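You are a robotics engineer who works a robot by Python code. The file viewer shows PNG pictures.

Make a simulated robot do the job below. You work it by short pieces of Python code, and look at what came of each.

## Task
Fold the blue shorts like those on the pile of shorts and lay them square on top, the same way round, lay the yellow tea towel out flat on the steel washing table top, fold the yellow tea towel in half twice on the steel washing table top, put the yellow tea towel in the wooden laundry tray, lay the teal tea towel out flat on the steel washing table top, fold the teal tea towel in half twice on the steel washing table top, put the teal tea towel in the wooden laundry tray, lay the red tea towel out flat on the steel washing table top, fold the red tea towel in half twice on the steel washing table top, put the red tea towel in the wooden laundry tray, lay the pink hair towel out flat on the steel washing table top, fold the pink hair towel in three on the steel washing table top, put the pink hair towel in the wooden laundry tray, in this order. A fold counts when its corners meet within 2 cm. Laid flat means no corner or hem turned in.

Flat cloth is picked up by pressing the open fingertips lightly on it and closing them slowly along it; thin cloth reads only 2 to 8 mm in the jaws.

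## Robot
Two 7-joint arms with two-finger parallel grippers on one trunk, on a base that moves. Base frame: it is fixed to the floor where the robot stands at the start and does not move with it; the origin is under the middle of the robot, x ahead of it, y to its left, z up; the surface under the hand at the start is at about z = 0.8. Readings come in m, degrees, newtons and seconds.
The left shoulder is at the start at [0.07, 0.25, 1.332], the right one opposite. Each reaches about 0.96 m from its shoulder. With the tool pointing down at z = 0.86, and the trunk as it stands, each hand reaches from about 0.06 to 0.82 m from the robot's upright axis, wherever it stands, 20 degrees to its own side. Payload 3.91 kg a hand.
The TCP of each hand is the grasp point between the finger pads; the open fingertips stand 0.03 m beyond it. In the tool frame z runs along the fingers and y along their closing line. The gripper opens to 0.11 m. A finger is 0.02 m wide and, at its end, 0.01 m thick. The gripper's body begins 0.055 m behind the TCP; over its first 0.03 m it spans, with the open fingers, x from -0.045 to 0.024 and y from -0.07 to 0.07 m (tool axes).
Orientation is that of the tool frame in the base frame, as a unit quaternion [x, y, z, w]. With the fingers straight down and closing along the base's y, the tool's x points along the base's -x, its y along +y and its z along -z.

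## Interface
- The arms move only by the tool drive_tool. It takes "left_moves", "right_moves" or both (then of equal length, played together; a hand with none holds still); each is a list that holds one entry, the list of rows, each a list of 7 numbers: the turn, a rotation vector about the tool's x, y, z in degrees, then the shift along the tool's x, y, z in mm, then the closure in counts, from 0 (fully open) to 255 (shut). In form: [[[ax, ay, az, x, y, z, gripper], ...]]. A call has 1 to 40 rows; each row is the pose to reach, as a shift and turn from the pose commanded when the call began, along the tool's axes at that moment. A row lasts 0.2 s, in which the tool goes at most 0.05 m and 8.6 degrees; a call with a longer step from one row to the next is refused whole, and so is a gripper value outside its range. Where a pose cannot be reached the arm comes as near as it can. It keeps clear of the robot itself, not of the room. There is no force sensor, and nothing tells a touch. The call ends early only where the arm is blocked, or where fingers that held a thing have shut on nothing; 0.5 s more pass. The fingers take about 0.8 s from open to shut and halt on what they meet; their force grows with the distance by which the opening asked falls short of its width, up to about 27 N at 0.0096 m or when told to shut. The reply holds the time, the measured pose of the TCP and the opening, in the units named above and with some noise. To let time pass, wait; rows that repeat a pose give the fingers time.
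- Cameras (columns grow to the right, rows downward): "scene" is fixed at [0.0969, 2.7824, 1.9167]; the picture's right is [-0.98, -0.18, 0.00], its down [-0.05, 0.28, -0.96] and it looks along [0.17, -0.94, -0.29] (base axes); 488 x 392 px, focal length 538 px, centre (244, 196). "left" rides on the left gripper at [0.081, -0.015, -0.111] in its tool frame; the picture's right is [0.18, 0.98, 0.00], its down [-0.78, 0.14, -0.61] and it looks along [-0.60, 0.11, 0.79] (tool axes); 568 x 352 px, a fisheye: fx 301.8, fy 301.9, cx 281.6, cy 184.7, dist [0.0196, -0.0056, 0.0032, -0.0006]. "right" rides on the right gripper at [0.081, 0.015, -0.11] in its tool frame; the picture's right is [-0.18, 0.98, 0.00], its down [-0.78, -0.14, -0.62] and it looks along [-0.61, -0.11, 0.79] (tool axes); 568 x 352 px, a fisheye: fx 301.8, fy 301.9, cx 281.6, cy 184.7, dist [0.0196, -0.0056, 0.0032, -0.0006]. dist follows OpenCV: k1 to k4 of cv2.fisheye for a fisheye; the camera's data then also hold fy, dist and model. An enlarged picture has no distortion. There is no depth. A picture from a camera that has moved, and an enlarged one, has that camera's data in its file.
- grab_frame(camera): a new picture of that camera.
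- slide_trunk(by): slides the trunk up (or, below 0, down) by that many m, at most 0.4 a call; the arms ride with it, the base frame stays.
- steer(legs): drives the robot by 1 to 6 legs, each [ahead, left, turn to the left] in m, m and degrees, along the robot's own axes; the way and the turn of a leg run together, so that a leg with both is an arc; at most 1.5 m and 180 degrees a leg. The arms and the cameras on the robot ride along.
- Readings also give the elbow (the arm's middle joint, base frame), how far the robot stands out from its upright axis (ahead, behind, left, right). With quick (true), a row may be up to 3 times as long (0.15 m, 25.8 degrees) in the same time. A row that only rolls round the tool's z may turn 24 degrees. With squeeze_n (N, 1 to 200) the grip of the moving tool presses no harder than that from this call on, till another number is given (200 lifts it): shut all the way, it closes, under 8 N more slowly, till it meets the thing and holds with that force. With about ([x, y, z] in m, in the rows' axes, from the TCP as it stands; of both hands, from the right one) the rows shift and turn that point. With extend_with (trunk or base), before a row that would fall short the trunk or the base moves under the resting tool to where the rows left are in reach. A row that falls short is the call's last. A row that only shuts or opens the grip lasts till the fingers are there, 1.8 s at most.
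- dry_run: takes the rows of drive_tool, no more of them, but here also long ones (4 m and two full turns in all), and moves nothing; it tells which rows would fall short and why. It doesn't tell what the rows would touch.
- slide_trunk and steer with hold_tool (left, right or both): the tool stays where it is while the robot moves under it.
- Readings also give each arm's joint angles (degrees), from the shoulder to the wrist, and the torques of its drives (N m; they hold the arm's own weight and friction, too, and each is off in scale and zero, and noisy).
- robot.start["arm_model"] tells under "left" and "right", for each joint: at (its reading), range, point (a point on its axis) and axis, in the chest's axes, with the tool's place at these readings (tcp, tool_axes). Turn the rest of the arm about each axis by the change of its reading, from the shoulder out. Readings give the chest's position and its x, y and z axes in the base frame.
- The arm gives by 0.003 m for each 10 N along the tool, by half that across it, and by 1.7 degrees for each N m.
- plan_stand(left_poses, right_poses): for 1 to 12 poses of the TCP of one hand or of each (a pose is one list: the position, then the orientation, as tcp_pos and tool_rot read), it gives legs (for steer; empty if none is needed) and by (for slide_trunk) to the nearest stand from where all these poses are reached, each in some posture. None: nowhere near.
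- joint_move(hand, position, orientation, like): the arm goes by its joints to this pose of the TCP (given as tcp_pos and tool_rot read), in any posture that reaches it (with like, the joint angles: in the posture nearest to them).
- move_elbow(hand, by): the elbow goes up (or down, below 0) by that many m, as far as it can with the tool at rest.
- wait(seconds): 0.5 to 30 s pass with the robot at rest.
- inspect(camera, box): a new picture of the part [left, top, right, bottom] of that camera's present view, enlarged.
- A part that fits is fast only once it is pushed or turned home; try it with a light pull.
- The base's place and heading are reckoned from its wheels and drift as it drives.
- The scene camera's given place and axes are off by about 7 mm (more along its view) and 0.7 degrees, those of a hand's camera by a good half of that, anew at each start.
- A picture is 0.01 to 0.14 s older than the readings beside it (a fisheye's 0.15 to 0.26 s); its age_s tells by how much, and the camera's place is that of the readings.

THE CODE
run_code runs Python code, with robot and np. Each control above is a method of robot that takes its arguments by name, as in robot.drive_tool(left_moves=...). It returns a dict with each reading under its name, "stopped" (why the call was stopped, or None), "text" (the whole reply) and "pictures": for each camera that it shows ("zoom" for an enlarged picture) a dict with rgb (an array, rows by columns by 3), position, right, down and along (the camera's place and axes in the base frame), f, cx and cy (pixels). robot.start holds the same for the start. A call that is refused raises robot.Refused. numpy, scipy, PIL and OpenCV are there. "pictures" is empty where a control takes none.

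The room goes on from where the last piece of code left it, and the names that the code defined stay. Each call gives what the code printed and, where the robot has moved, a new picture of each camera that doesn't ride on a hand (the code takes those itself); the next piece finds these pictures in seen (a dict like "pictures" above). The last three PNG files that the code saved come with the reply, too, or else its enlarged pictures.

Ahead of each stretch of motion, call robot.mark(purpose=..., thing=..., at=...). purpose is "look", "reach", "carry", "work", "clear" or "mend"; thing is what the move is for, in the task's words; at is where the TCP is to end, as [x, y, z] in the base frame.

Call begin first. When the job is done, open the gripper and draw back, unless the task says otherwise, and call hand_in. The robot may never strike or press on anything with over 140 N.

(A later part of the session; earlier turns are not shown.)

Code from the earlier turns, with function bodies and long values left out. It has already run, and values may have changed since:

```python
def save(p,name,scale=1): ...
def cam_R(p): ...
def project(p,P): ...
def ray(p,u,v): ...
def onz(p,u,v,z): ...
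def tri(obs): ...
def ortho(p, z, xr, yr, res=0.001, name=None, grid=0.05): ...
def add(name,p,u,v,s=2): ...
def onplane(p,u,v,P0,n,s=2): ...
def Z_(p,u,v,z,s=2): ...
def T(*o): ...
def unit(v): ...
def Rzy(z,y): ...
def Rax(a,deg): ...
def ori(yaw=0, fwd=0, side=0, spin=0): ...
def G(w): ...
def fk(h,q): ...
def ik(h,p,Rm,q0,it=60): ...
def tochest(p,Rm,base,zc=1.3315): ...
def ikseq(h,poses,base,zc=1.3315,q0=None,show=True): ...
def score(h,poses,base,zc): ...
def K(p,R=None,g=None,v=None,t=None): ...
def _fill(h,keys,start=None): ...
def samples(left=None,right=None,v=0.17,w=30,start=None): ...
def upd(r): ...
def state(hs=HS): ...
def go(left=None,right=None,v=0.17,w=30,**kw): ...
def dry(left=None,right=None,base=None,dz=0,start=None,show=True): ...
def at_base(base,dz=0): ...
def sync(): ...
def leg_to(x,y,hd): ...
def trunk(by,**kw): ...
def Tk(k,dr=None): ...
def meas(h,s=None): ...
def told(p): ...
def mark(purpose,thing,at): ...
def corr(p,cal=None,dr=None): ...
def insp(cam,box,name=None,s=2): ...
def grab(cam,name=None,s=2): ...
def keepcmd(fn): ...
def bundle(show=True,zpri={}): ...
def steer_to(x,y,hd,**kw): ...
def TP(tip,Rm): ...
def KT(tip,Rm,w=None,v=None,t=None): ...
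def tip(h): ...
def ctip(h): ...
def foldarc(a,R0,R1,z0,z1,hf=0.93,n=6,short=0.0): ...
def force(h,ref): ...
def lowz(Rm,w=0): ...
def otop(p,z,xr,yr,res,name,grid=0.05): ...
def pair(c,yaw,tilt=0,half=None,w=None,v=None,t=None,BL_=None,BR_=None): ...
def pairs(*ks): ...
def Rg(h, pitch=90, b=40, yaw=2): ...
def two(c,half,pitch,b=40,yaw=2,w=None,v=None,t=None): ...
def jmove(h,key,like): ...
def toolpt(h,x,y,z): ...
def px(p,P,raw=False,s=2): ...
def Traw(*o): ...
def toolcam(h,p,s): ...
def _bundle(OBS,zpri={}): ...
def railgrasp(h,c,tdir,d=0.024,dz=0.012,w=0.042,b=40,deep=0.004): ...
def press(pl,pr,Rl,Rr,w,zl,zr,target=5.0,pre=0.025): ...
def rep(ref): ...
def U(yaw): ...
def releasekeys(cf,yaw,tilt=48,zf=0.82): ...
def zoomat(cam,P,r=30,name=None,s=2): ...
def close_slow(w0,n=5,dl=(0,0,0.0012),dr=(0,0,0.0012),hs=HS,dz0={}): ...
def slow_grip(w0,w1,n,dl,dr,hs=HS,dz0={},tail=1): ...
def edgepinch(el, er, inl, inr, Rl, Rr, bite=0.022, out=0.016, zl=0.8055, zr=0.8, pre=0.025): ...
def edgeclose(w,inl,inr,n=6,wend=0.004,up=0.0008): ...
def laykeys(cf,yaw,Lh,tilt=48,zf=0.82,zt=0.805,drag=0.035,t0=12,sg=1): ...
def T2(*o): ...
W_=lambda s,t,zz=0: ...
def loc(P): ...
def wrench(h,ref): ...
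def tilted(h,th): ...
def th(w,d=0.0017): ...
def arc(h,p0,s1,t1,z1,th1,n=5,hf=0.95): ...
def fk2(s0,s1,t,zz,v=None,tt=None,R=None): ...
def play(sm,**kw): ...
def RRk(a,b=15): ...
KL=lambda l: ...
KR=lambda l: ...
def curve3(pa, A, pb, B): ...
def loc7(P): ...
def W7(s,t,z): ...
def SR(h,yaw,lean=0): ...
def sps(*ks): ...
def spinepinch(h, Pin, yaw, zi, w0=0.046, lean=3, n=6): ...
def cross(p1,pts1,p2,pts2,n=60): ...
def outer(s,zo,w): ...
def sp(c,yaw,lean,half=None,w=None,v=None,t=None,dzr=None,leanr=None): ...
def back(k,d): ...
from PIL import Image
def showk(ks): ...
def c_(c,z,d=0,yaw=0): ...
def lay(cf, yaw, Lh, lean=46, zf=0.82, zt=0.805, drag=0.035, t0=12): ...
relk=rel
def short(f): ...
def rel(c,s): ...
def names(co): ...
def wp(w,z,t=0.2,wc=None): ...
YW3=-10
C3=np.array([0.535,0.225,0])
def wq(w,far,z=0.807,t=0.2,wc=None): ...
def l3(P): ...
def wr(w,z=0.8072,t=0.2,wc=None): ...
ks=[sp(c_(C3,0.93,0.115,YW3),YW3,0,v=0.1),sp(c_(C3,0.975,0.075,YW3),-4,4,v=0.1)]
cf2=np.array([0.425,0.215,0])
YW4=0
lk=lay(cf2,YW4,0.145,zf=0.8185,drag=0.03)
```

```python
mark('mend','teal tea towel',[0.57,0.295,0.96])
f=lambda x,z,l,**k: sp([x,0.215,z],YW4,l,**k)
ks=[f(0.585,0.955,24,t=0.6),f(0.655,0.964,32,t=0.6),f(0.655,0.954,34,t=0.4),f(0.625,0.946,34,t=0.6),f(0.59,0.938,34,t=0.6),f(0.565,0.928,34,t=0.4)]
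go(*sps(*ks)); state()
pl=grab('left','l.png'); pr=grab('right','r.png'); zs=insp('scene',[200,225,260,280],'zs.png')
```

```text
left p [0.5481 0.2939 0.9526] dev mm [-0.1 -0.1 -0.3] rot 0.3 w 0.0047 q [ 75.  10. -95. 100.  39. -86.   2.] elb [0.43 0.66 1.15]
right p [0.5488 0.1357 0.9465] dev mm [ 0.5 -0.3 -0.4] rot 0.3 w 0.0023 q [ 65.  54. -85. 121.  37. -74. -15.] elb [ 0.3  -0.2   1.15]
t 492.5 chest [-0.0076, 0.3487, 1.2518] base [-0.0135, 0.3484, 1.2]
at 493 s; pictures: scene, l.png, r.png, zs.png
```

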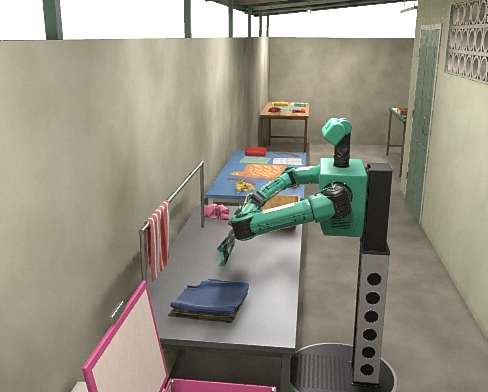

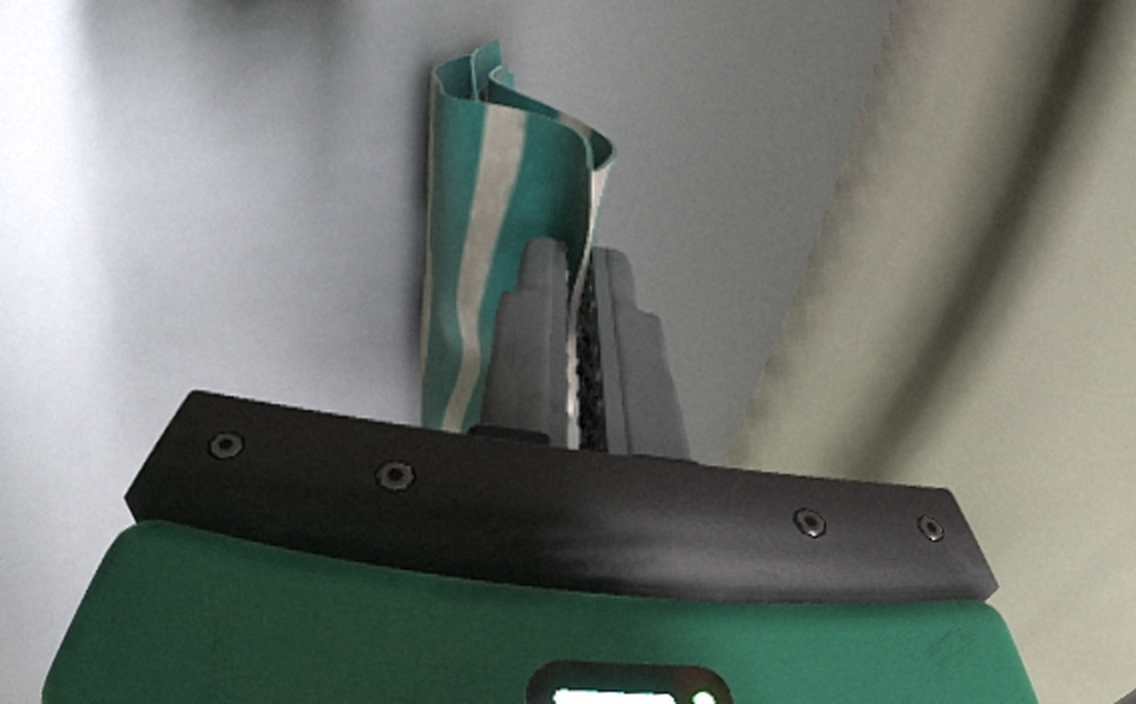

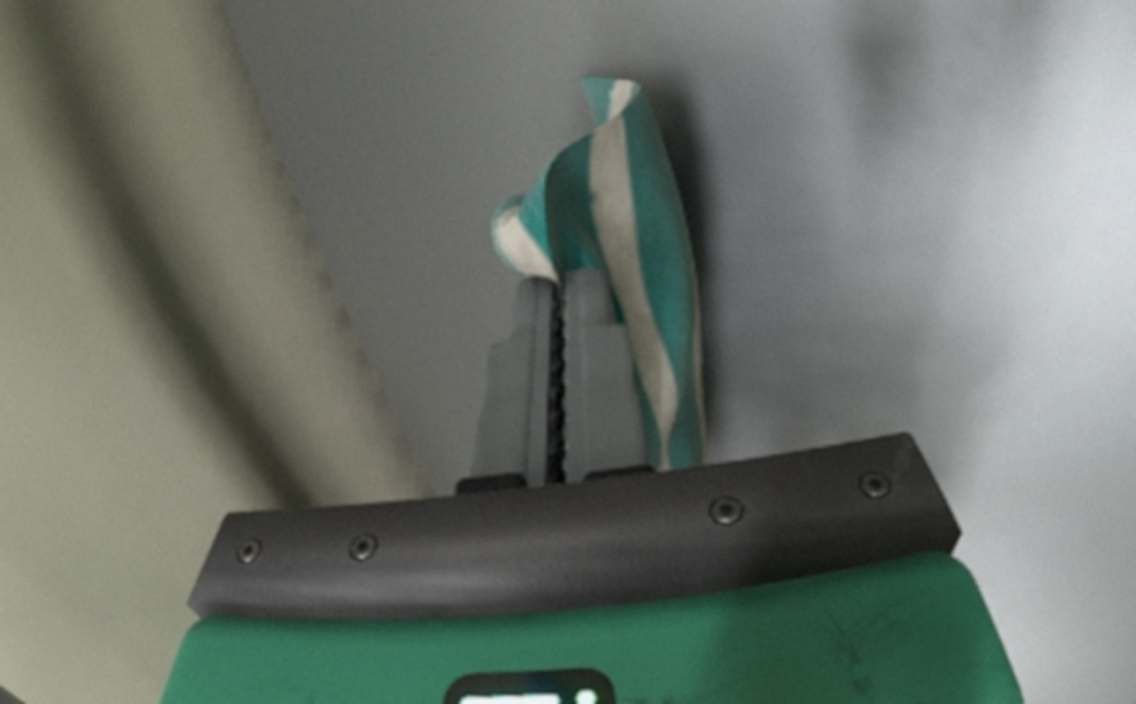

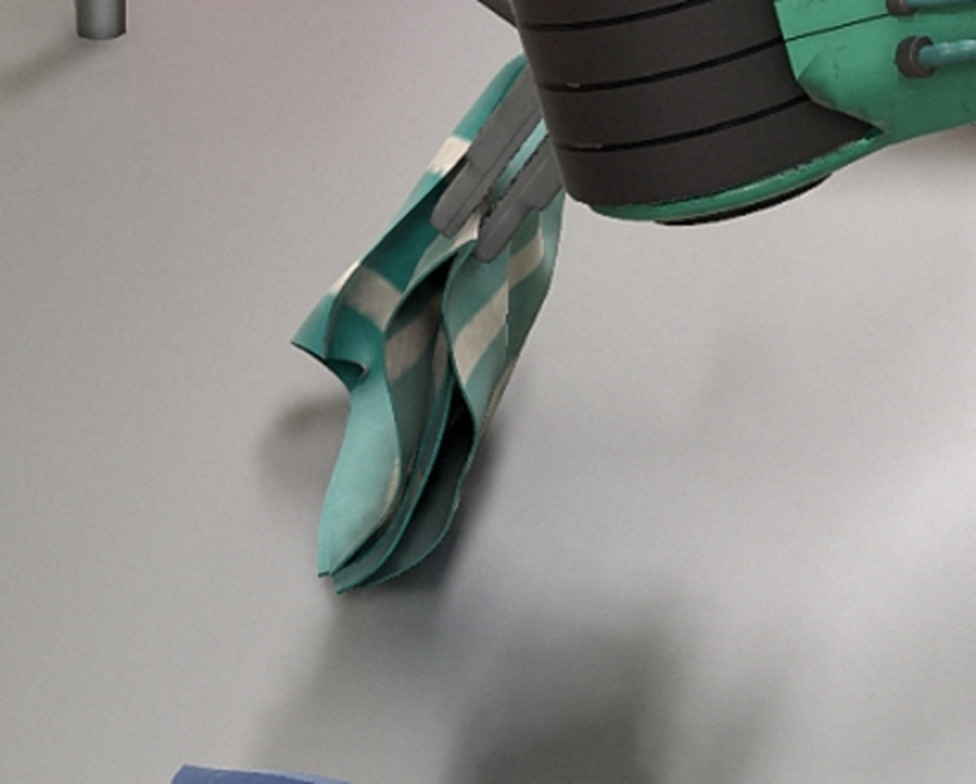

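```python
mark('work','teal tea towel',[0.43,0.295,0.84])
ks=[f(0.530,0.900,37,t=0.5),f(0.495,0.862,41,t=0.5),f(0.468,0.833,45,t=0.5),f(0.450,0.8185,46,t=0.5)]
go(*sps(*ks)); state()
pl=grab('left','l.png'); pr=grab('right','r.png'); zs=insp('scene',[205,228,265,283],'zs.png')
```

```text
left p [0.4283 0.2937 0.8397] dev mm [-0.1 -0.3  0.4] rot 0.2 w 0.0047 q [  63.    6. -111.  107.   13.  -94.   22.] elb [0.4  0.64 1.06]
right p [0.4279 0.136  0.8336] dev mm [-0.6  0.   0.3] rot 0.3 w 0.0023 q [ 45.  56. -96. 128.  -6. -74.   6.] elb [ 0.24 -0.22  1.08]
t 495.2 chest [-0.0086, 0.3487, 1.2529] base [-0.0135, 0.3484, 1.2]
at 495 s; pictures: scene, l.png, r.png, zs.png
```

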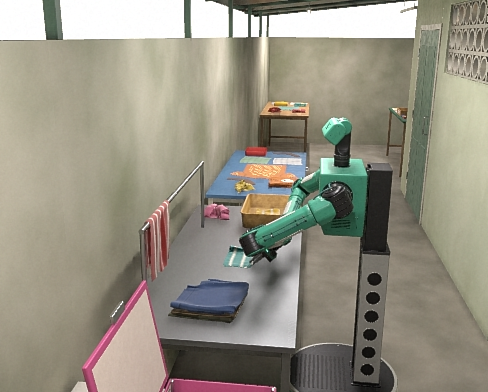

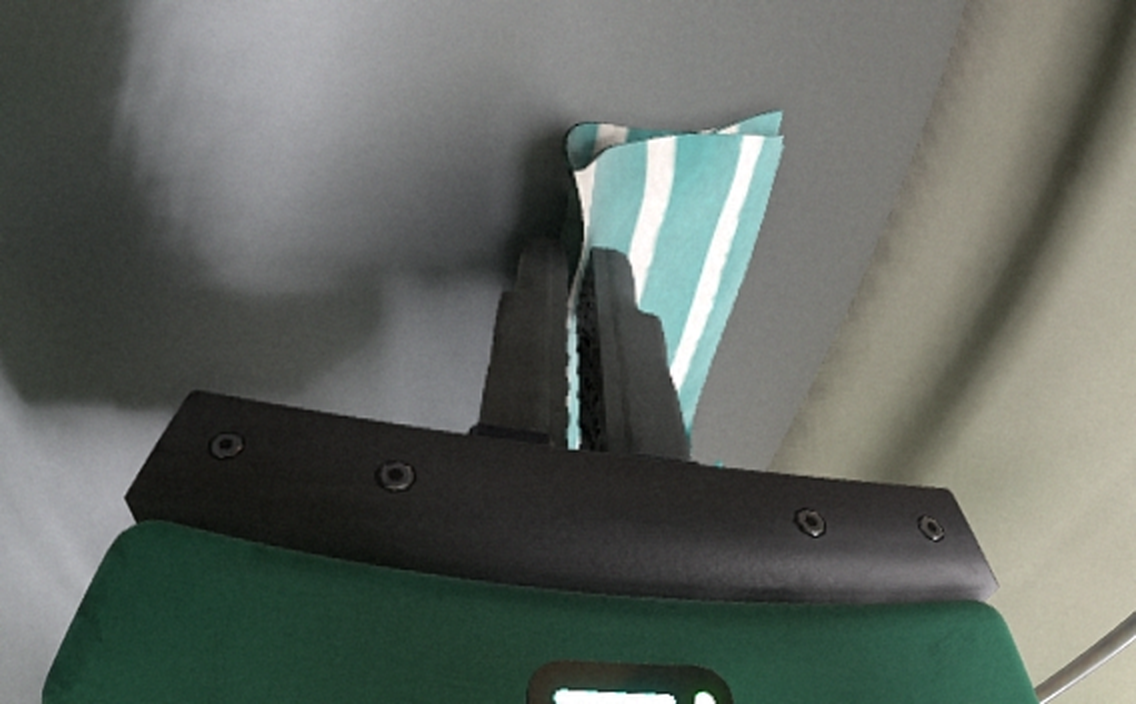

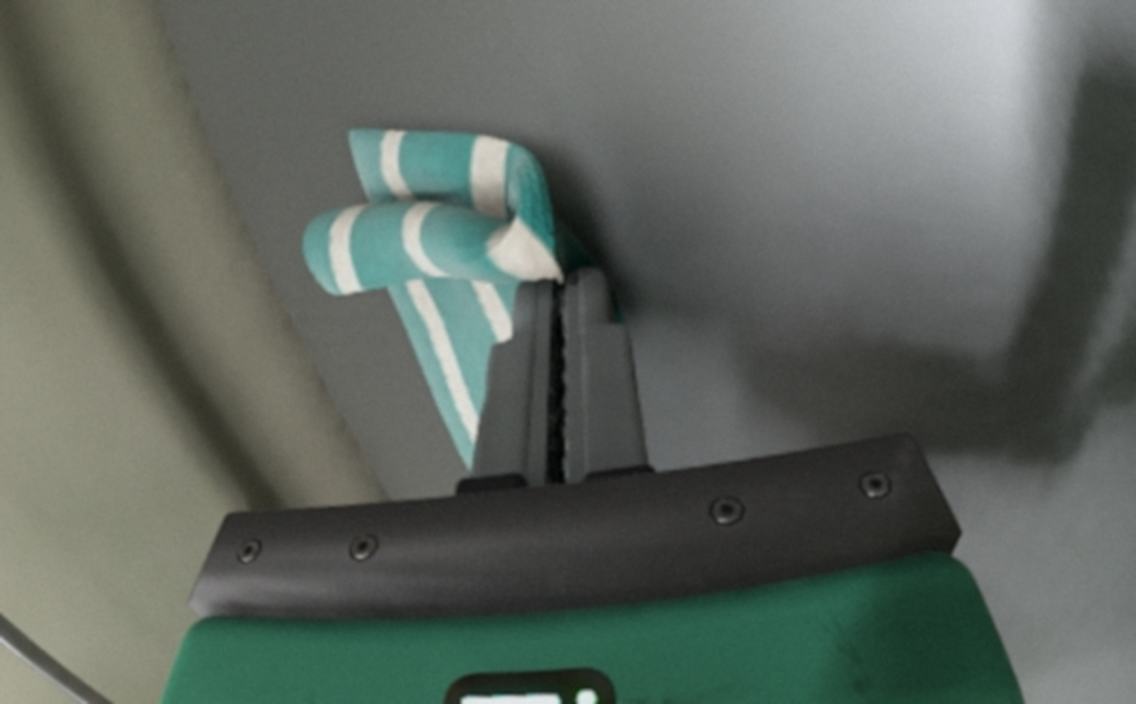

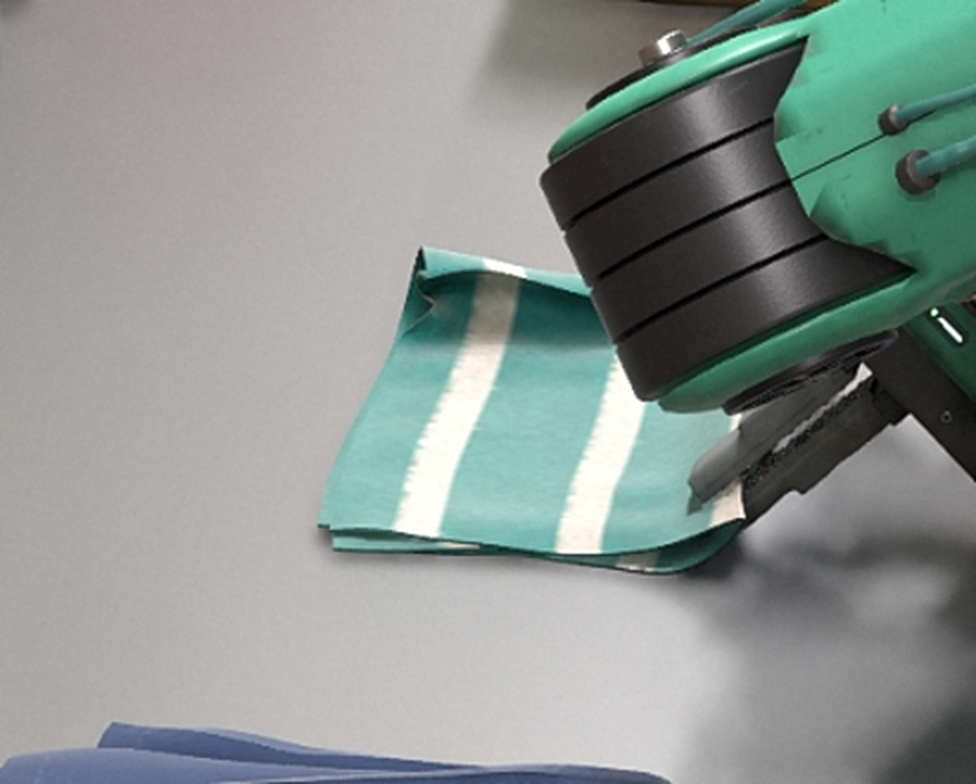

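```python
cf2=np.array([0.450,0.215,0])
ks=relk(cf2,YW4,46,0.8185)+[sp([0.425,0.215,0.885],YW4,18,half=0.082,w=0.046)]
mark('clear','teal tea towel',[0.415,0.297,0.915])
go(*sps(*ks),w=35); state()
pl=grab('left','l.png'); pr=grab('right','r.png'); zs=insp('scene',[205,228,265,283],'zs.png')
```

```text
left p [0.416  0.2964 0.9132] dev mm [ 0.3 -0.6 -0.3] rot 0.3 w 0.0464 q [ 66.  10. -93. 111.  48. -95.   8.] elb [0.41 0.66 1.09]
right p [0.416  0.133  0.9075] dev mm [ 0.3  0.  -0. ] rot 0.1 w 0.0464 q [ 60.  59. -88. 133.  45. -80. -10.] elb [ 0.27 -0.22  1.14]
t 498.1 chest [-0.008, 0.3486, 1.2512] base [-0.0135, 0.3484, 1.2]
at 498 s; pictures: scene, l.png, r.png, zs.png
```

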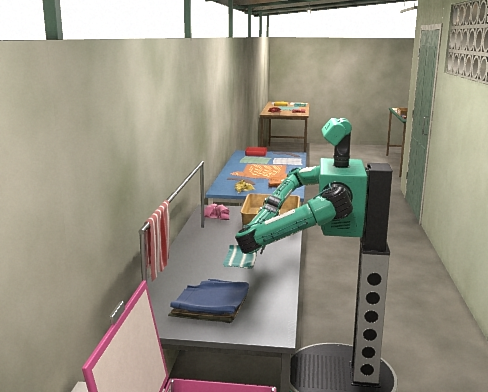

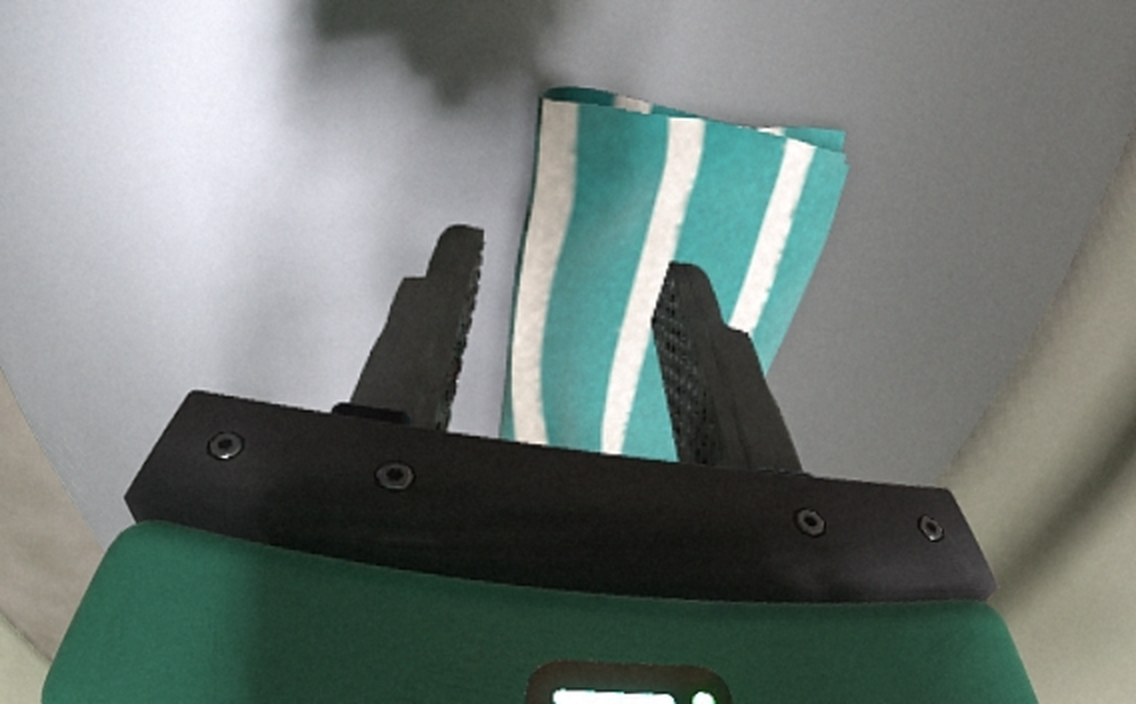

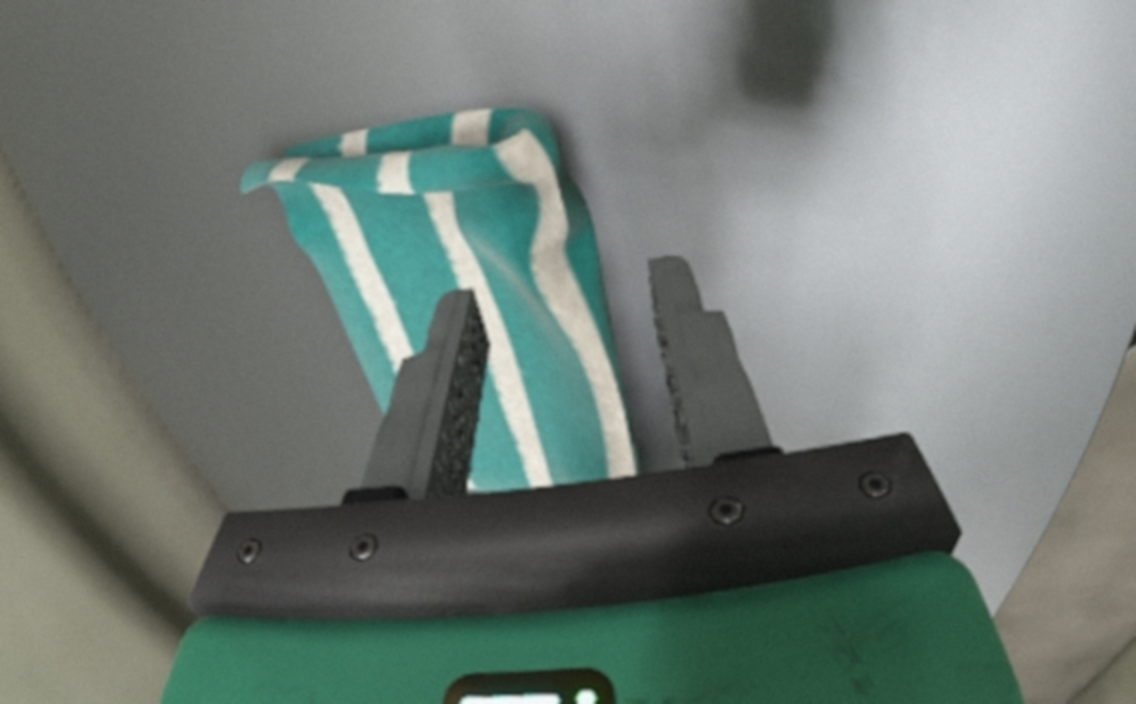

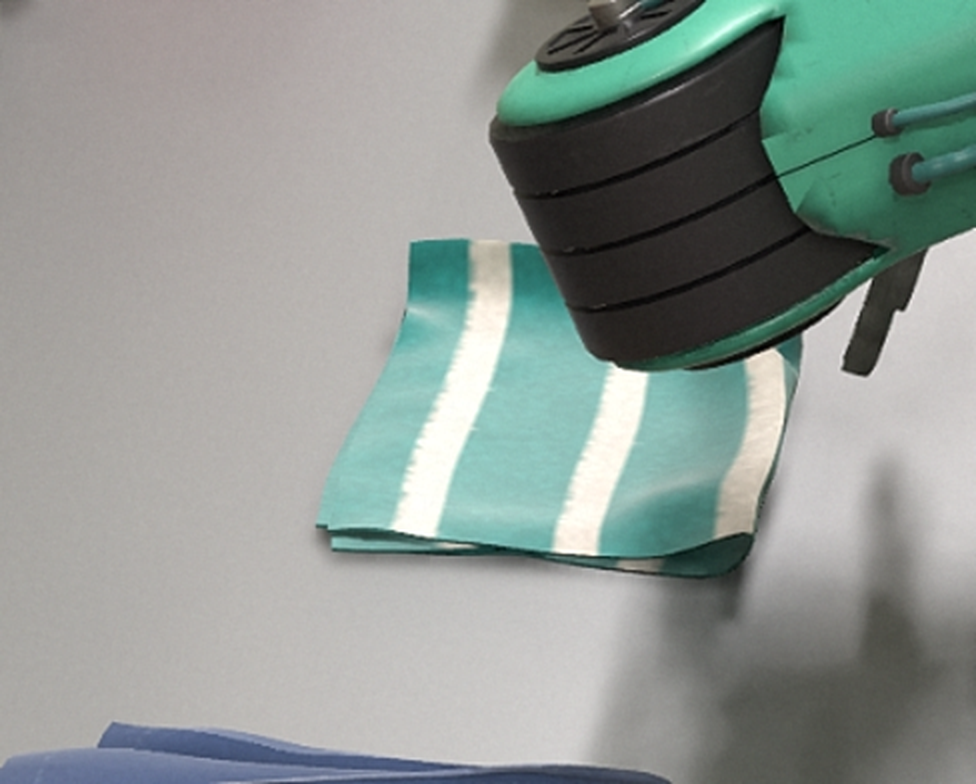

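```python
zl=insp('left',[385,45,445,105],'zl.png'); zr=insp('right',[110,45,310,165],'zr.png'); zs3=insp('scene',[217,258,235,272],'zs3.png')
print('top closed',T((pr,243,193),(zs,411,242)))
print('low closed',Z_(pr,285,152,0.803),'spine',[np.round(Z_(pr,*a_,0.812),3) for a_ in [(540,115),(560,170),(592,220),(610,330),(635,470)]])
print('spine L',[np.round(Z_(pl,*a_,0.817),3) for a_ in [(541,98),(525,220),(502,435)]])
```

```text
top closed (array([0.6008, 0.106 , 0.8281]), [0.0028, 0.0028])
low closed [0.5861 0.0973 0.803 ] spine [array([0.451, 0.097, 0.812]), array([0.447, 0.119, 0.812]), array([0.439, 0.14 , 0.812]), array([0.439, 0.191, 0.812]), array([0.437, 0.279, 0.812])]
spine L [array([0.43 , 0.326, 0.817]), array([0.432, 0.28 , 0.817]), array([0.436, 0.169, 0.817])]
at 498 s; pictures: zl.png, zr.png, zs3.png
```

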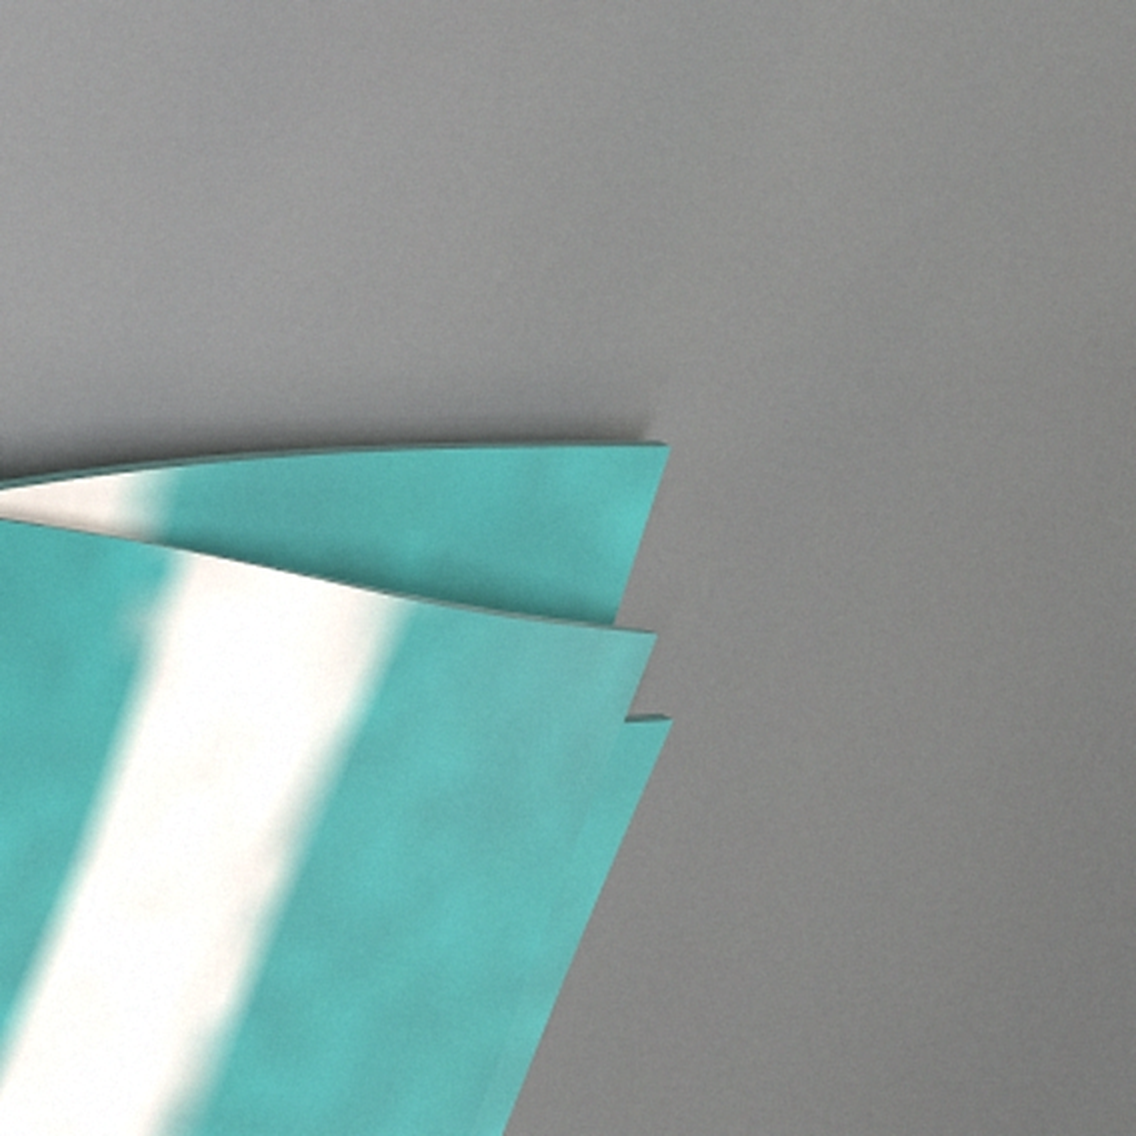

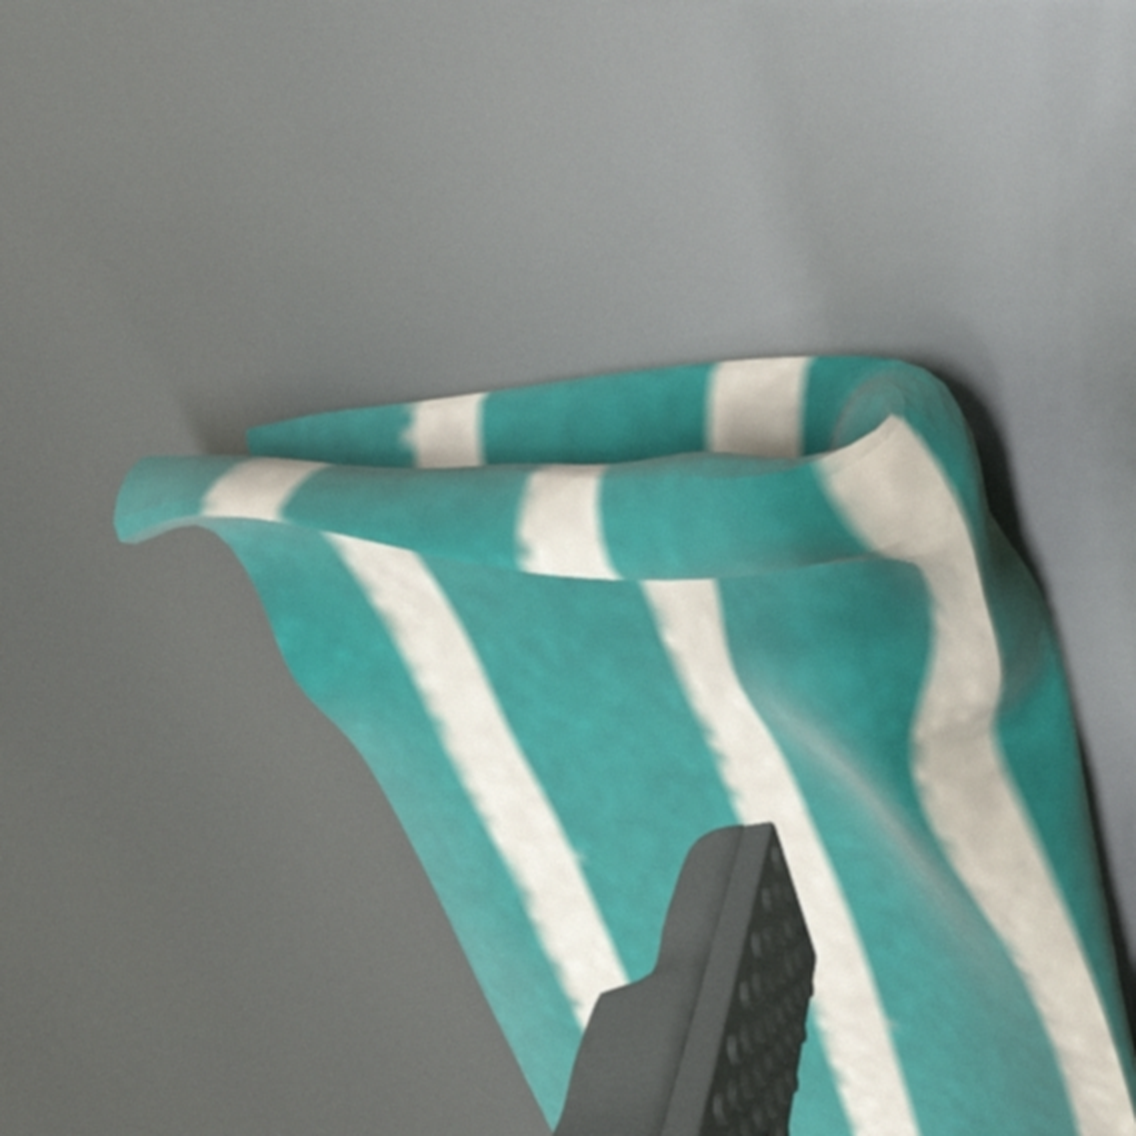

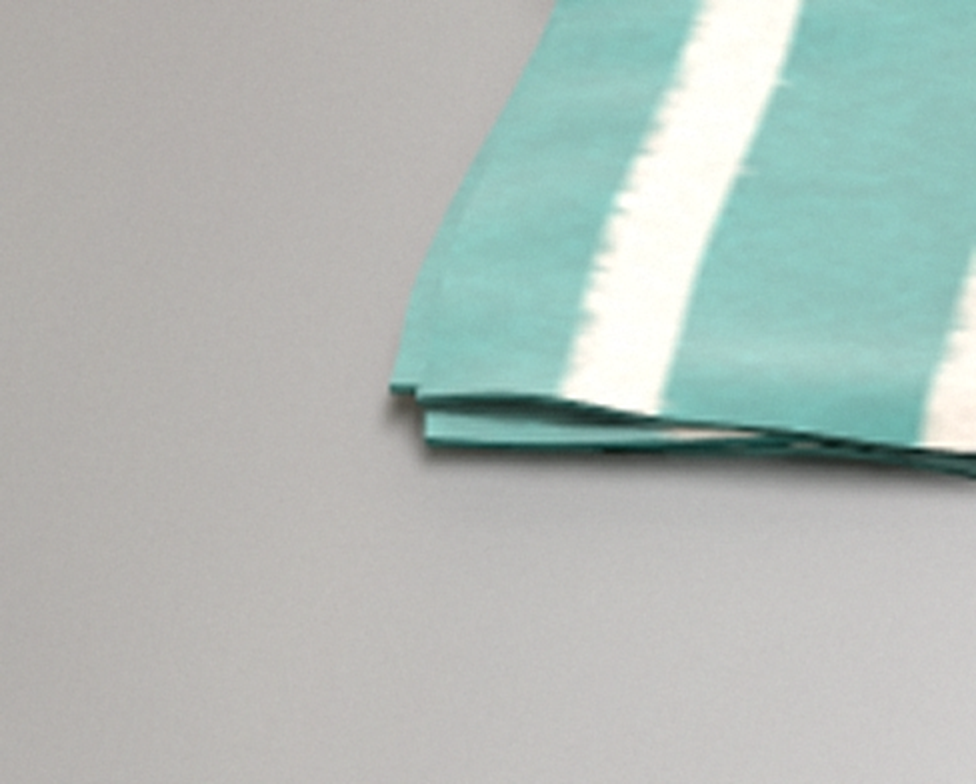

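```python
for n,a_,zz in [('L2',(668,445),0.809),('L4',(656,632),0.813),('L3',(672,718),0.811)]: print(n,np.round(Z_(zl,*a_,zz),4))
print(T((zl,668,445),(zs3,426,440)),T((zl,656,632),(zs3,418,397)),T((zl,672,718),(zs3,391,386)))
za=insp('left',[360,50,410,80],'za.png'); zb=insp('left',[265,35,345,75],'zb.png'); zc=insp('scene',[225,262,255,272],'zc.png')
def enh(n,box,s=3,gam=0.6):
    im=np.array(Image.open(n).convert('RGB').crop(box)).astype(float)/255
    im=(im**gam); Image.fromarray((im*255).astype('uint8')).resize(((box[2]-box[0])*s,(box[3]-box[1])*s),Image.BICUBIC).save(n)
enh('za.png',(0,350,1136,750),1); enh('zb.png',(0,300,1136,750),1); enh('zc.png',(0,250,976,550),1)
```

```text
L2 [0.5769 0.3306 0.809 ]
L4 [0.5785 0.321  0.813 ]
L3 [0.5852 0.3156 0.811 ]
(array([0.5886, 0.3283, 0.8005]), [0.0021, 0.0021]) (array([0.592 , 0.3178, 0.8031]), [0.002, 0.002]) (array([0.5975, 0.3124, 0.8023]), [0.002, 0.002])
at 498 s; pictures: za.png, zb.png, zc.png
```

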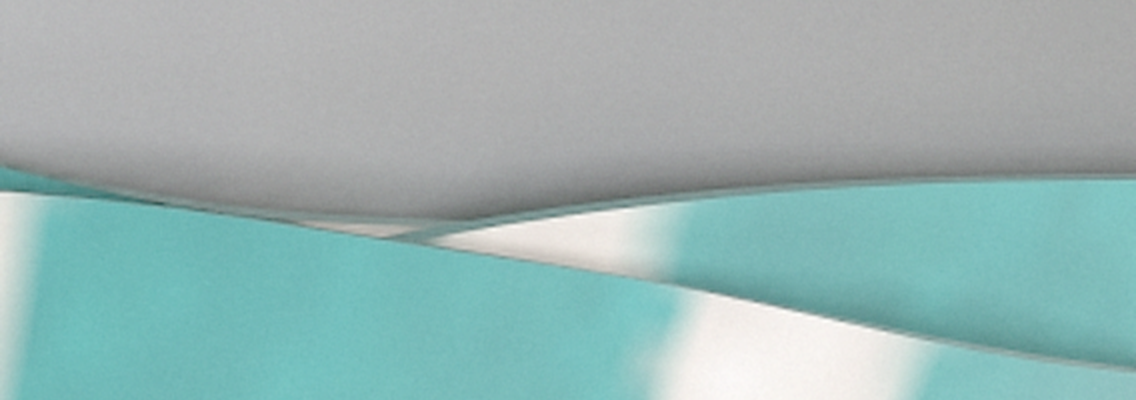

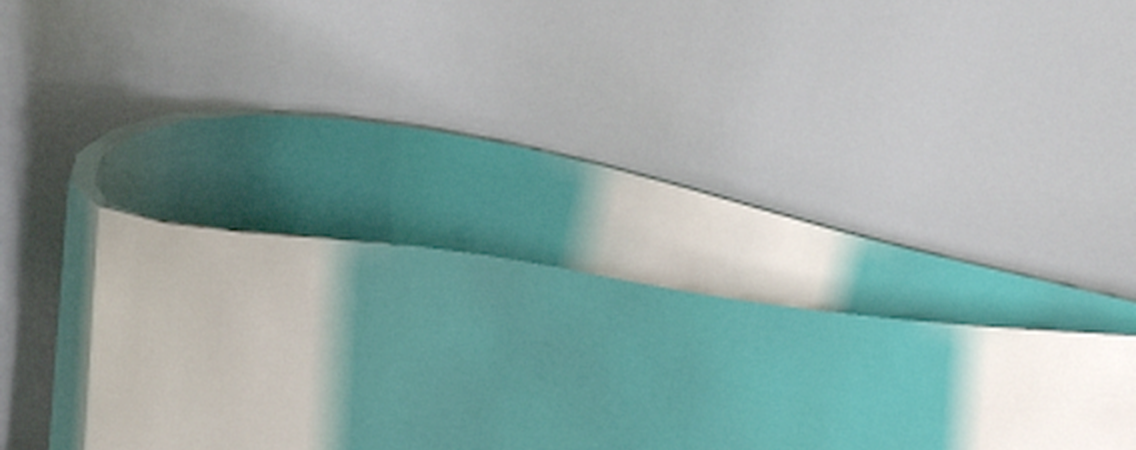

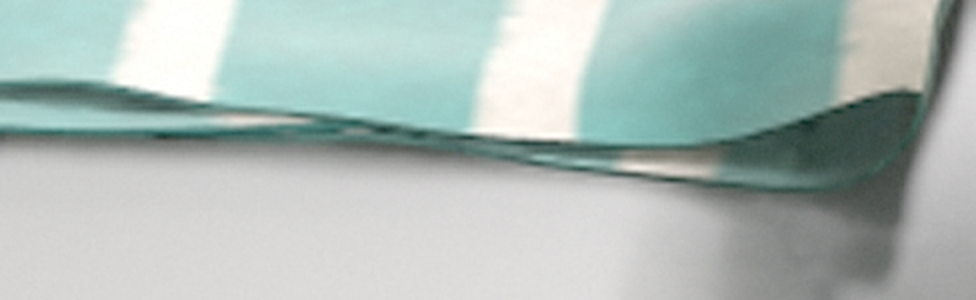

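```python
Rl=SR('left',0,0); Rr=SR('right',0,0)
mark('work','teal tea towel',[0.54,0.106,0.833])
L=[KT([0.51,0.285,0.86],Rl,w=0.05,t=0.8),KT([0.515,0.283,0.818],Rl,t=0.6),KT([0.515,0.283,0.8085],Rl,t=0.4),KT([0.515,0.283,0.8085],Rl,t=0.6),KT([0.515,0.283,0.8085],Rl,t=0.4)]
R_=[KT([0.52,0.145,0.865],Rr,w=0.06,t=0.8),KT([0.54,0.146,0.825],Rr,t=0.6),KT([0.54,0.140,0.815],Rr,t=0.4),KT([0.54,0.112,0.809],Rr,t=0.6),KT([0.54,0.106,0.8015],Rr,t=0.4)]
r=dry(L,R_)
if 'every row' in r['text']:
    go(L,R_); state()
    pl=grab('left','l.png'); pr=grab('right','r.png'); zs=insp('scene',[205,228,265,283],'zs.png')
```

```text
14 rows: every row is in reach
left p [0.5152 0.283  0.8403] dev mm [0.2 0.  1.8] rot 0.4 w 0.0495 q [ 63.   5. -88.  80.  64. -85. -16.] elb [0.41 0.63 1.07]
right p [0.5404 0.1076 0.8354] dev mm [0.4 1.6 3.9] rot 0.2 w 0.0605 q [ 62.  48. -86.  98.  69. -76. -36.] elb [ 0.32 -0.18  1.12]
t 501.3 chest [-0.0087, 0.3494, 1.2521] base [-0.0135, 0.3484, 1.2]
at 501 s; pictures: scene, l.png, r.png, zs.png
```

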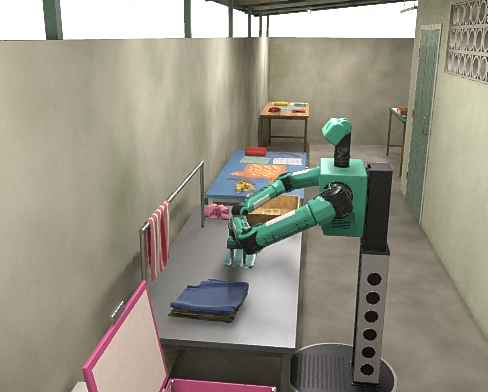

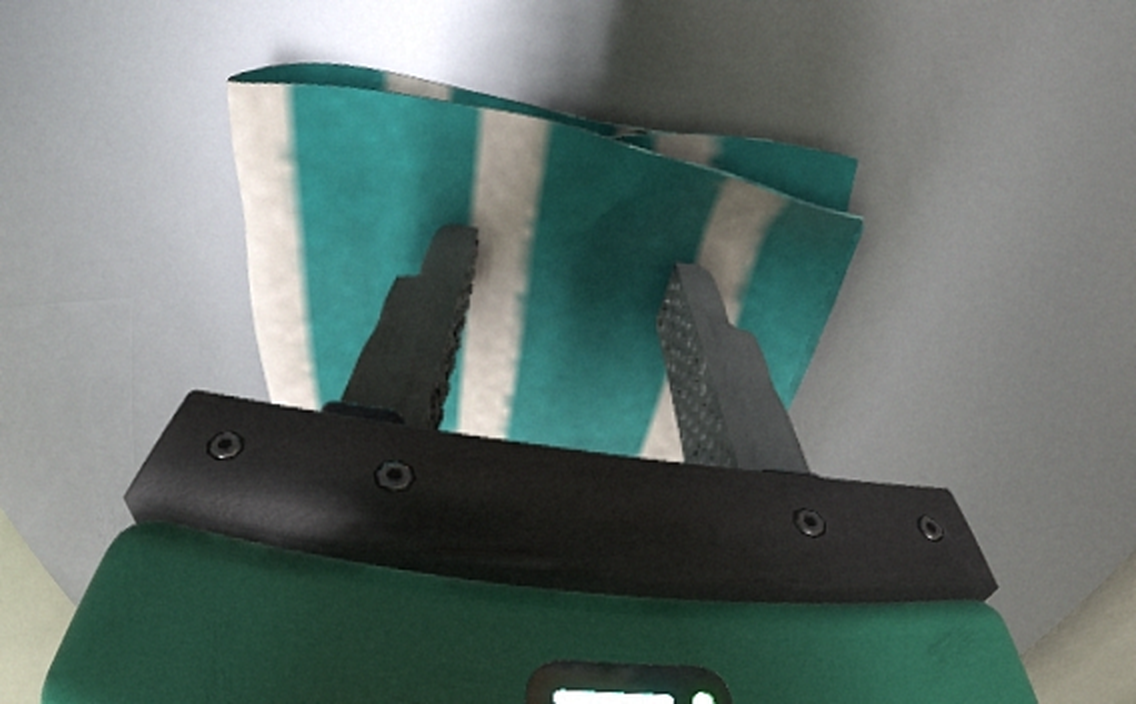

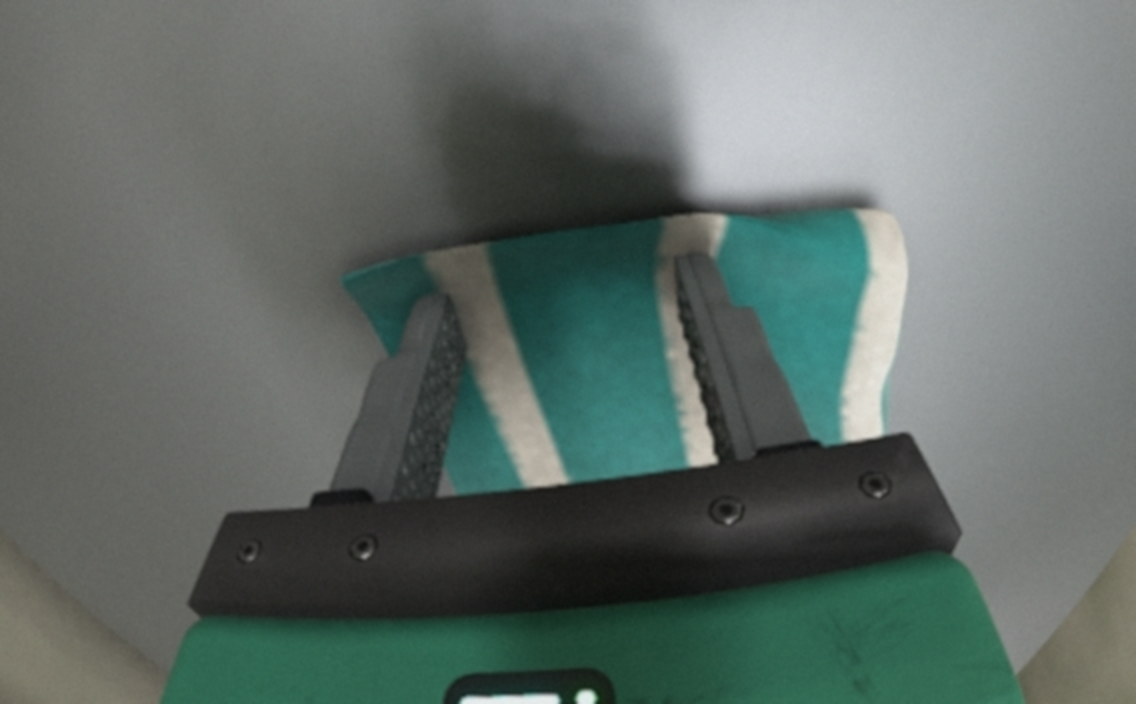

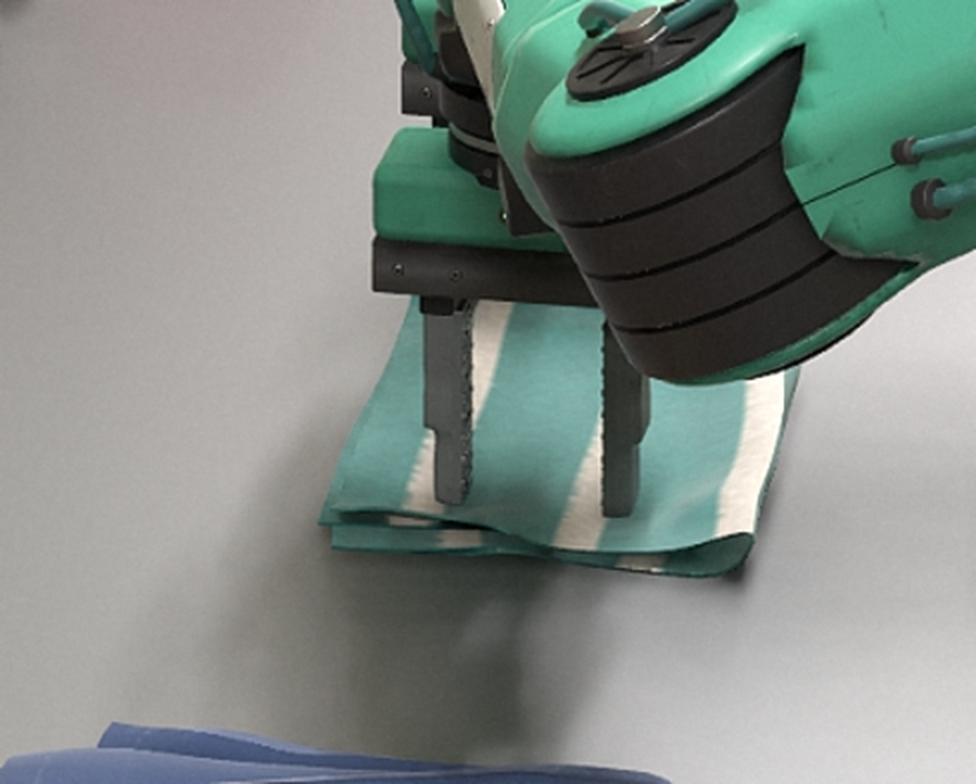

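```python
tl=ctip('left'); tr=ctip('right')
mark('clear','teal tea towel',[0.44,0.29,0.895])
L=[KT(tl+[0,0,0.012],Rl,t=0.4),KT(tl+[-0.015,0,0.048],Rl,t=0.4),KT([0.441,0.291,0.865],SR('left',2,5),w=0.046,t=0.8)]
R_=[KT(tr+[0,0,0.014],Rr,t=0.4),KT(tr+[-0.015,0.004,0.052],Rr,t=0.4),KT([0.446,0.151,0.86],SR('right',2,5),w=0.046,t=0.8)]
go(L,R_); state()
pl=grab('left','l.png'); pr=grab('right','r.png'); zs=insp('scene',[205,228,265,283],'zs.png')
```

```text
left p [0.4389 0.2912 0.8951] dev mm [0.5 0.3 0.2] rot 0.2 w 0.0464 q [ 64.   9. -88. 101.  59. -92.   0.] elb [0.41 0.66 1.08]
right p [0.4429 0.1499 0.89  ] dev mm [-0.5 -1.   0.1] rot 0.4 w 0.0464 q [ 63.  52. -87. 122.  61. -82. -19.] elb [ 0.3  -0.2   1.14]
t 503.5 chest [-0.0083, 0.3488, 1.253] base [-0.0135, 0.3484, 1.2]
at 503 s; pictures: scene, l.png, r.png, zs.png
```

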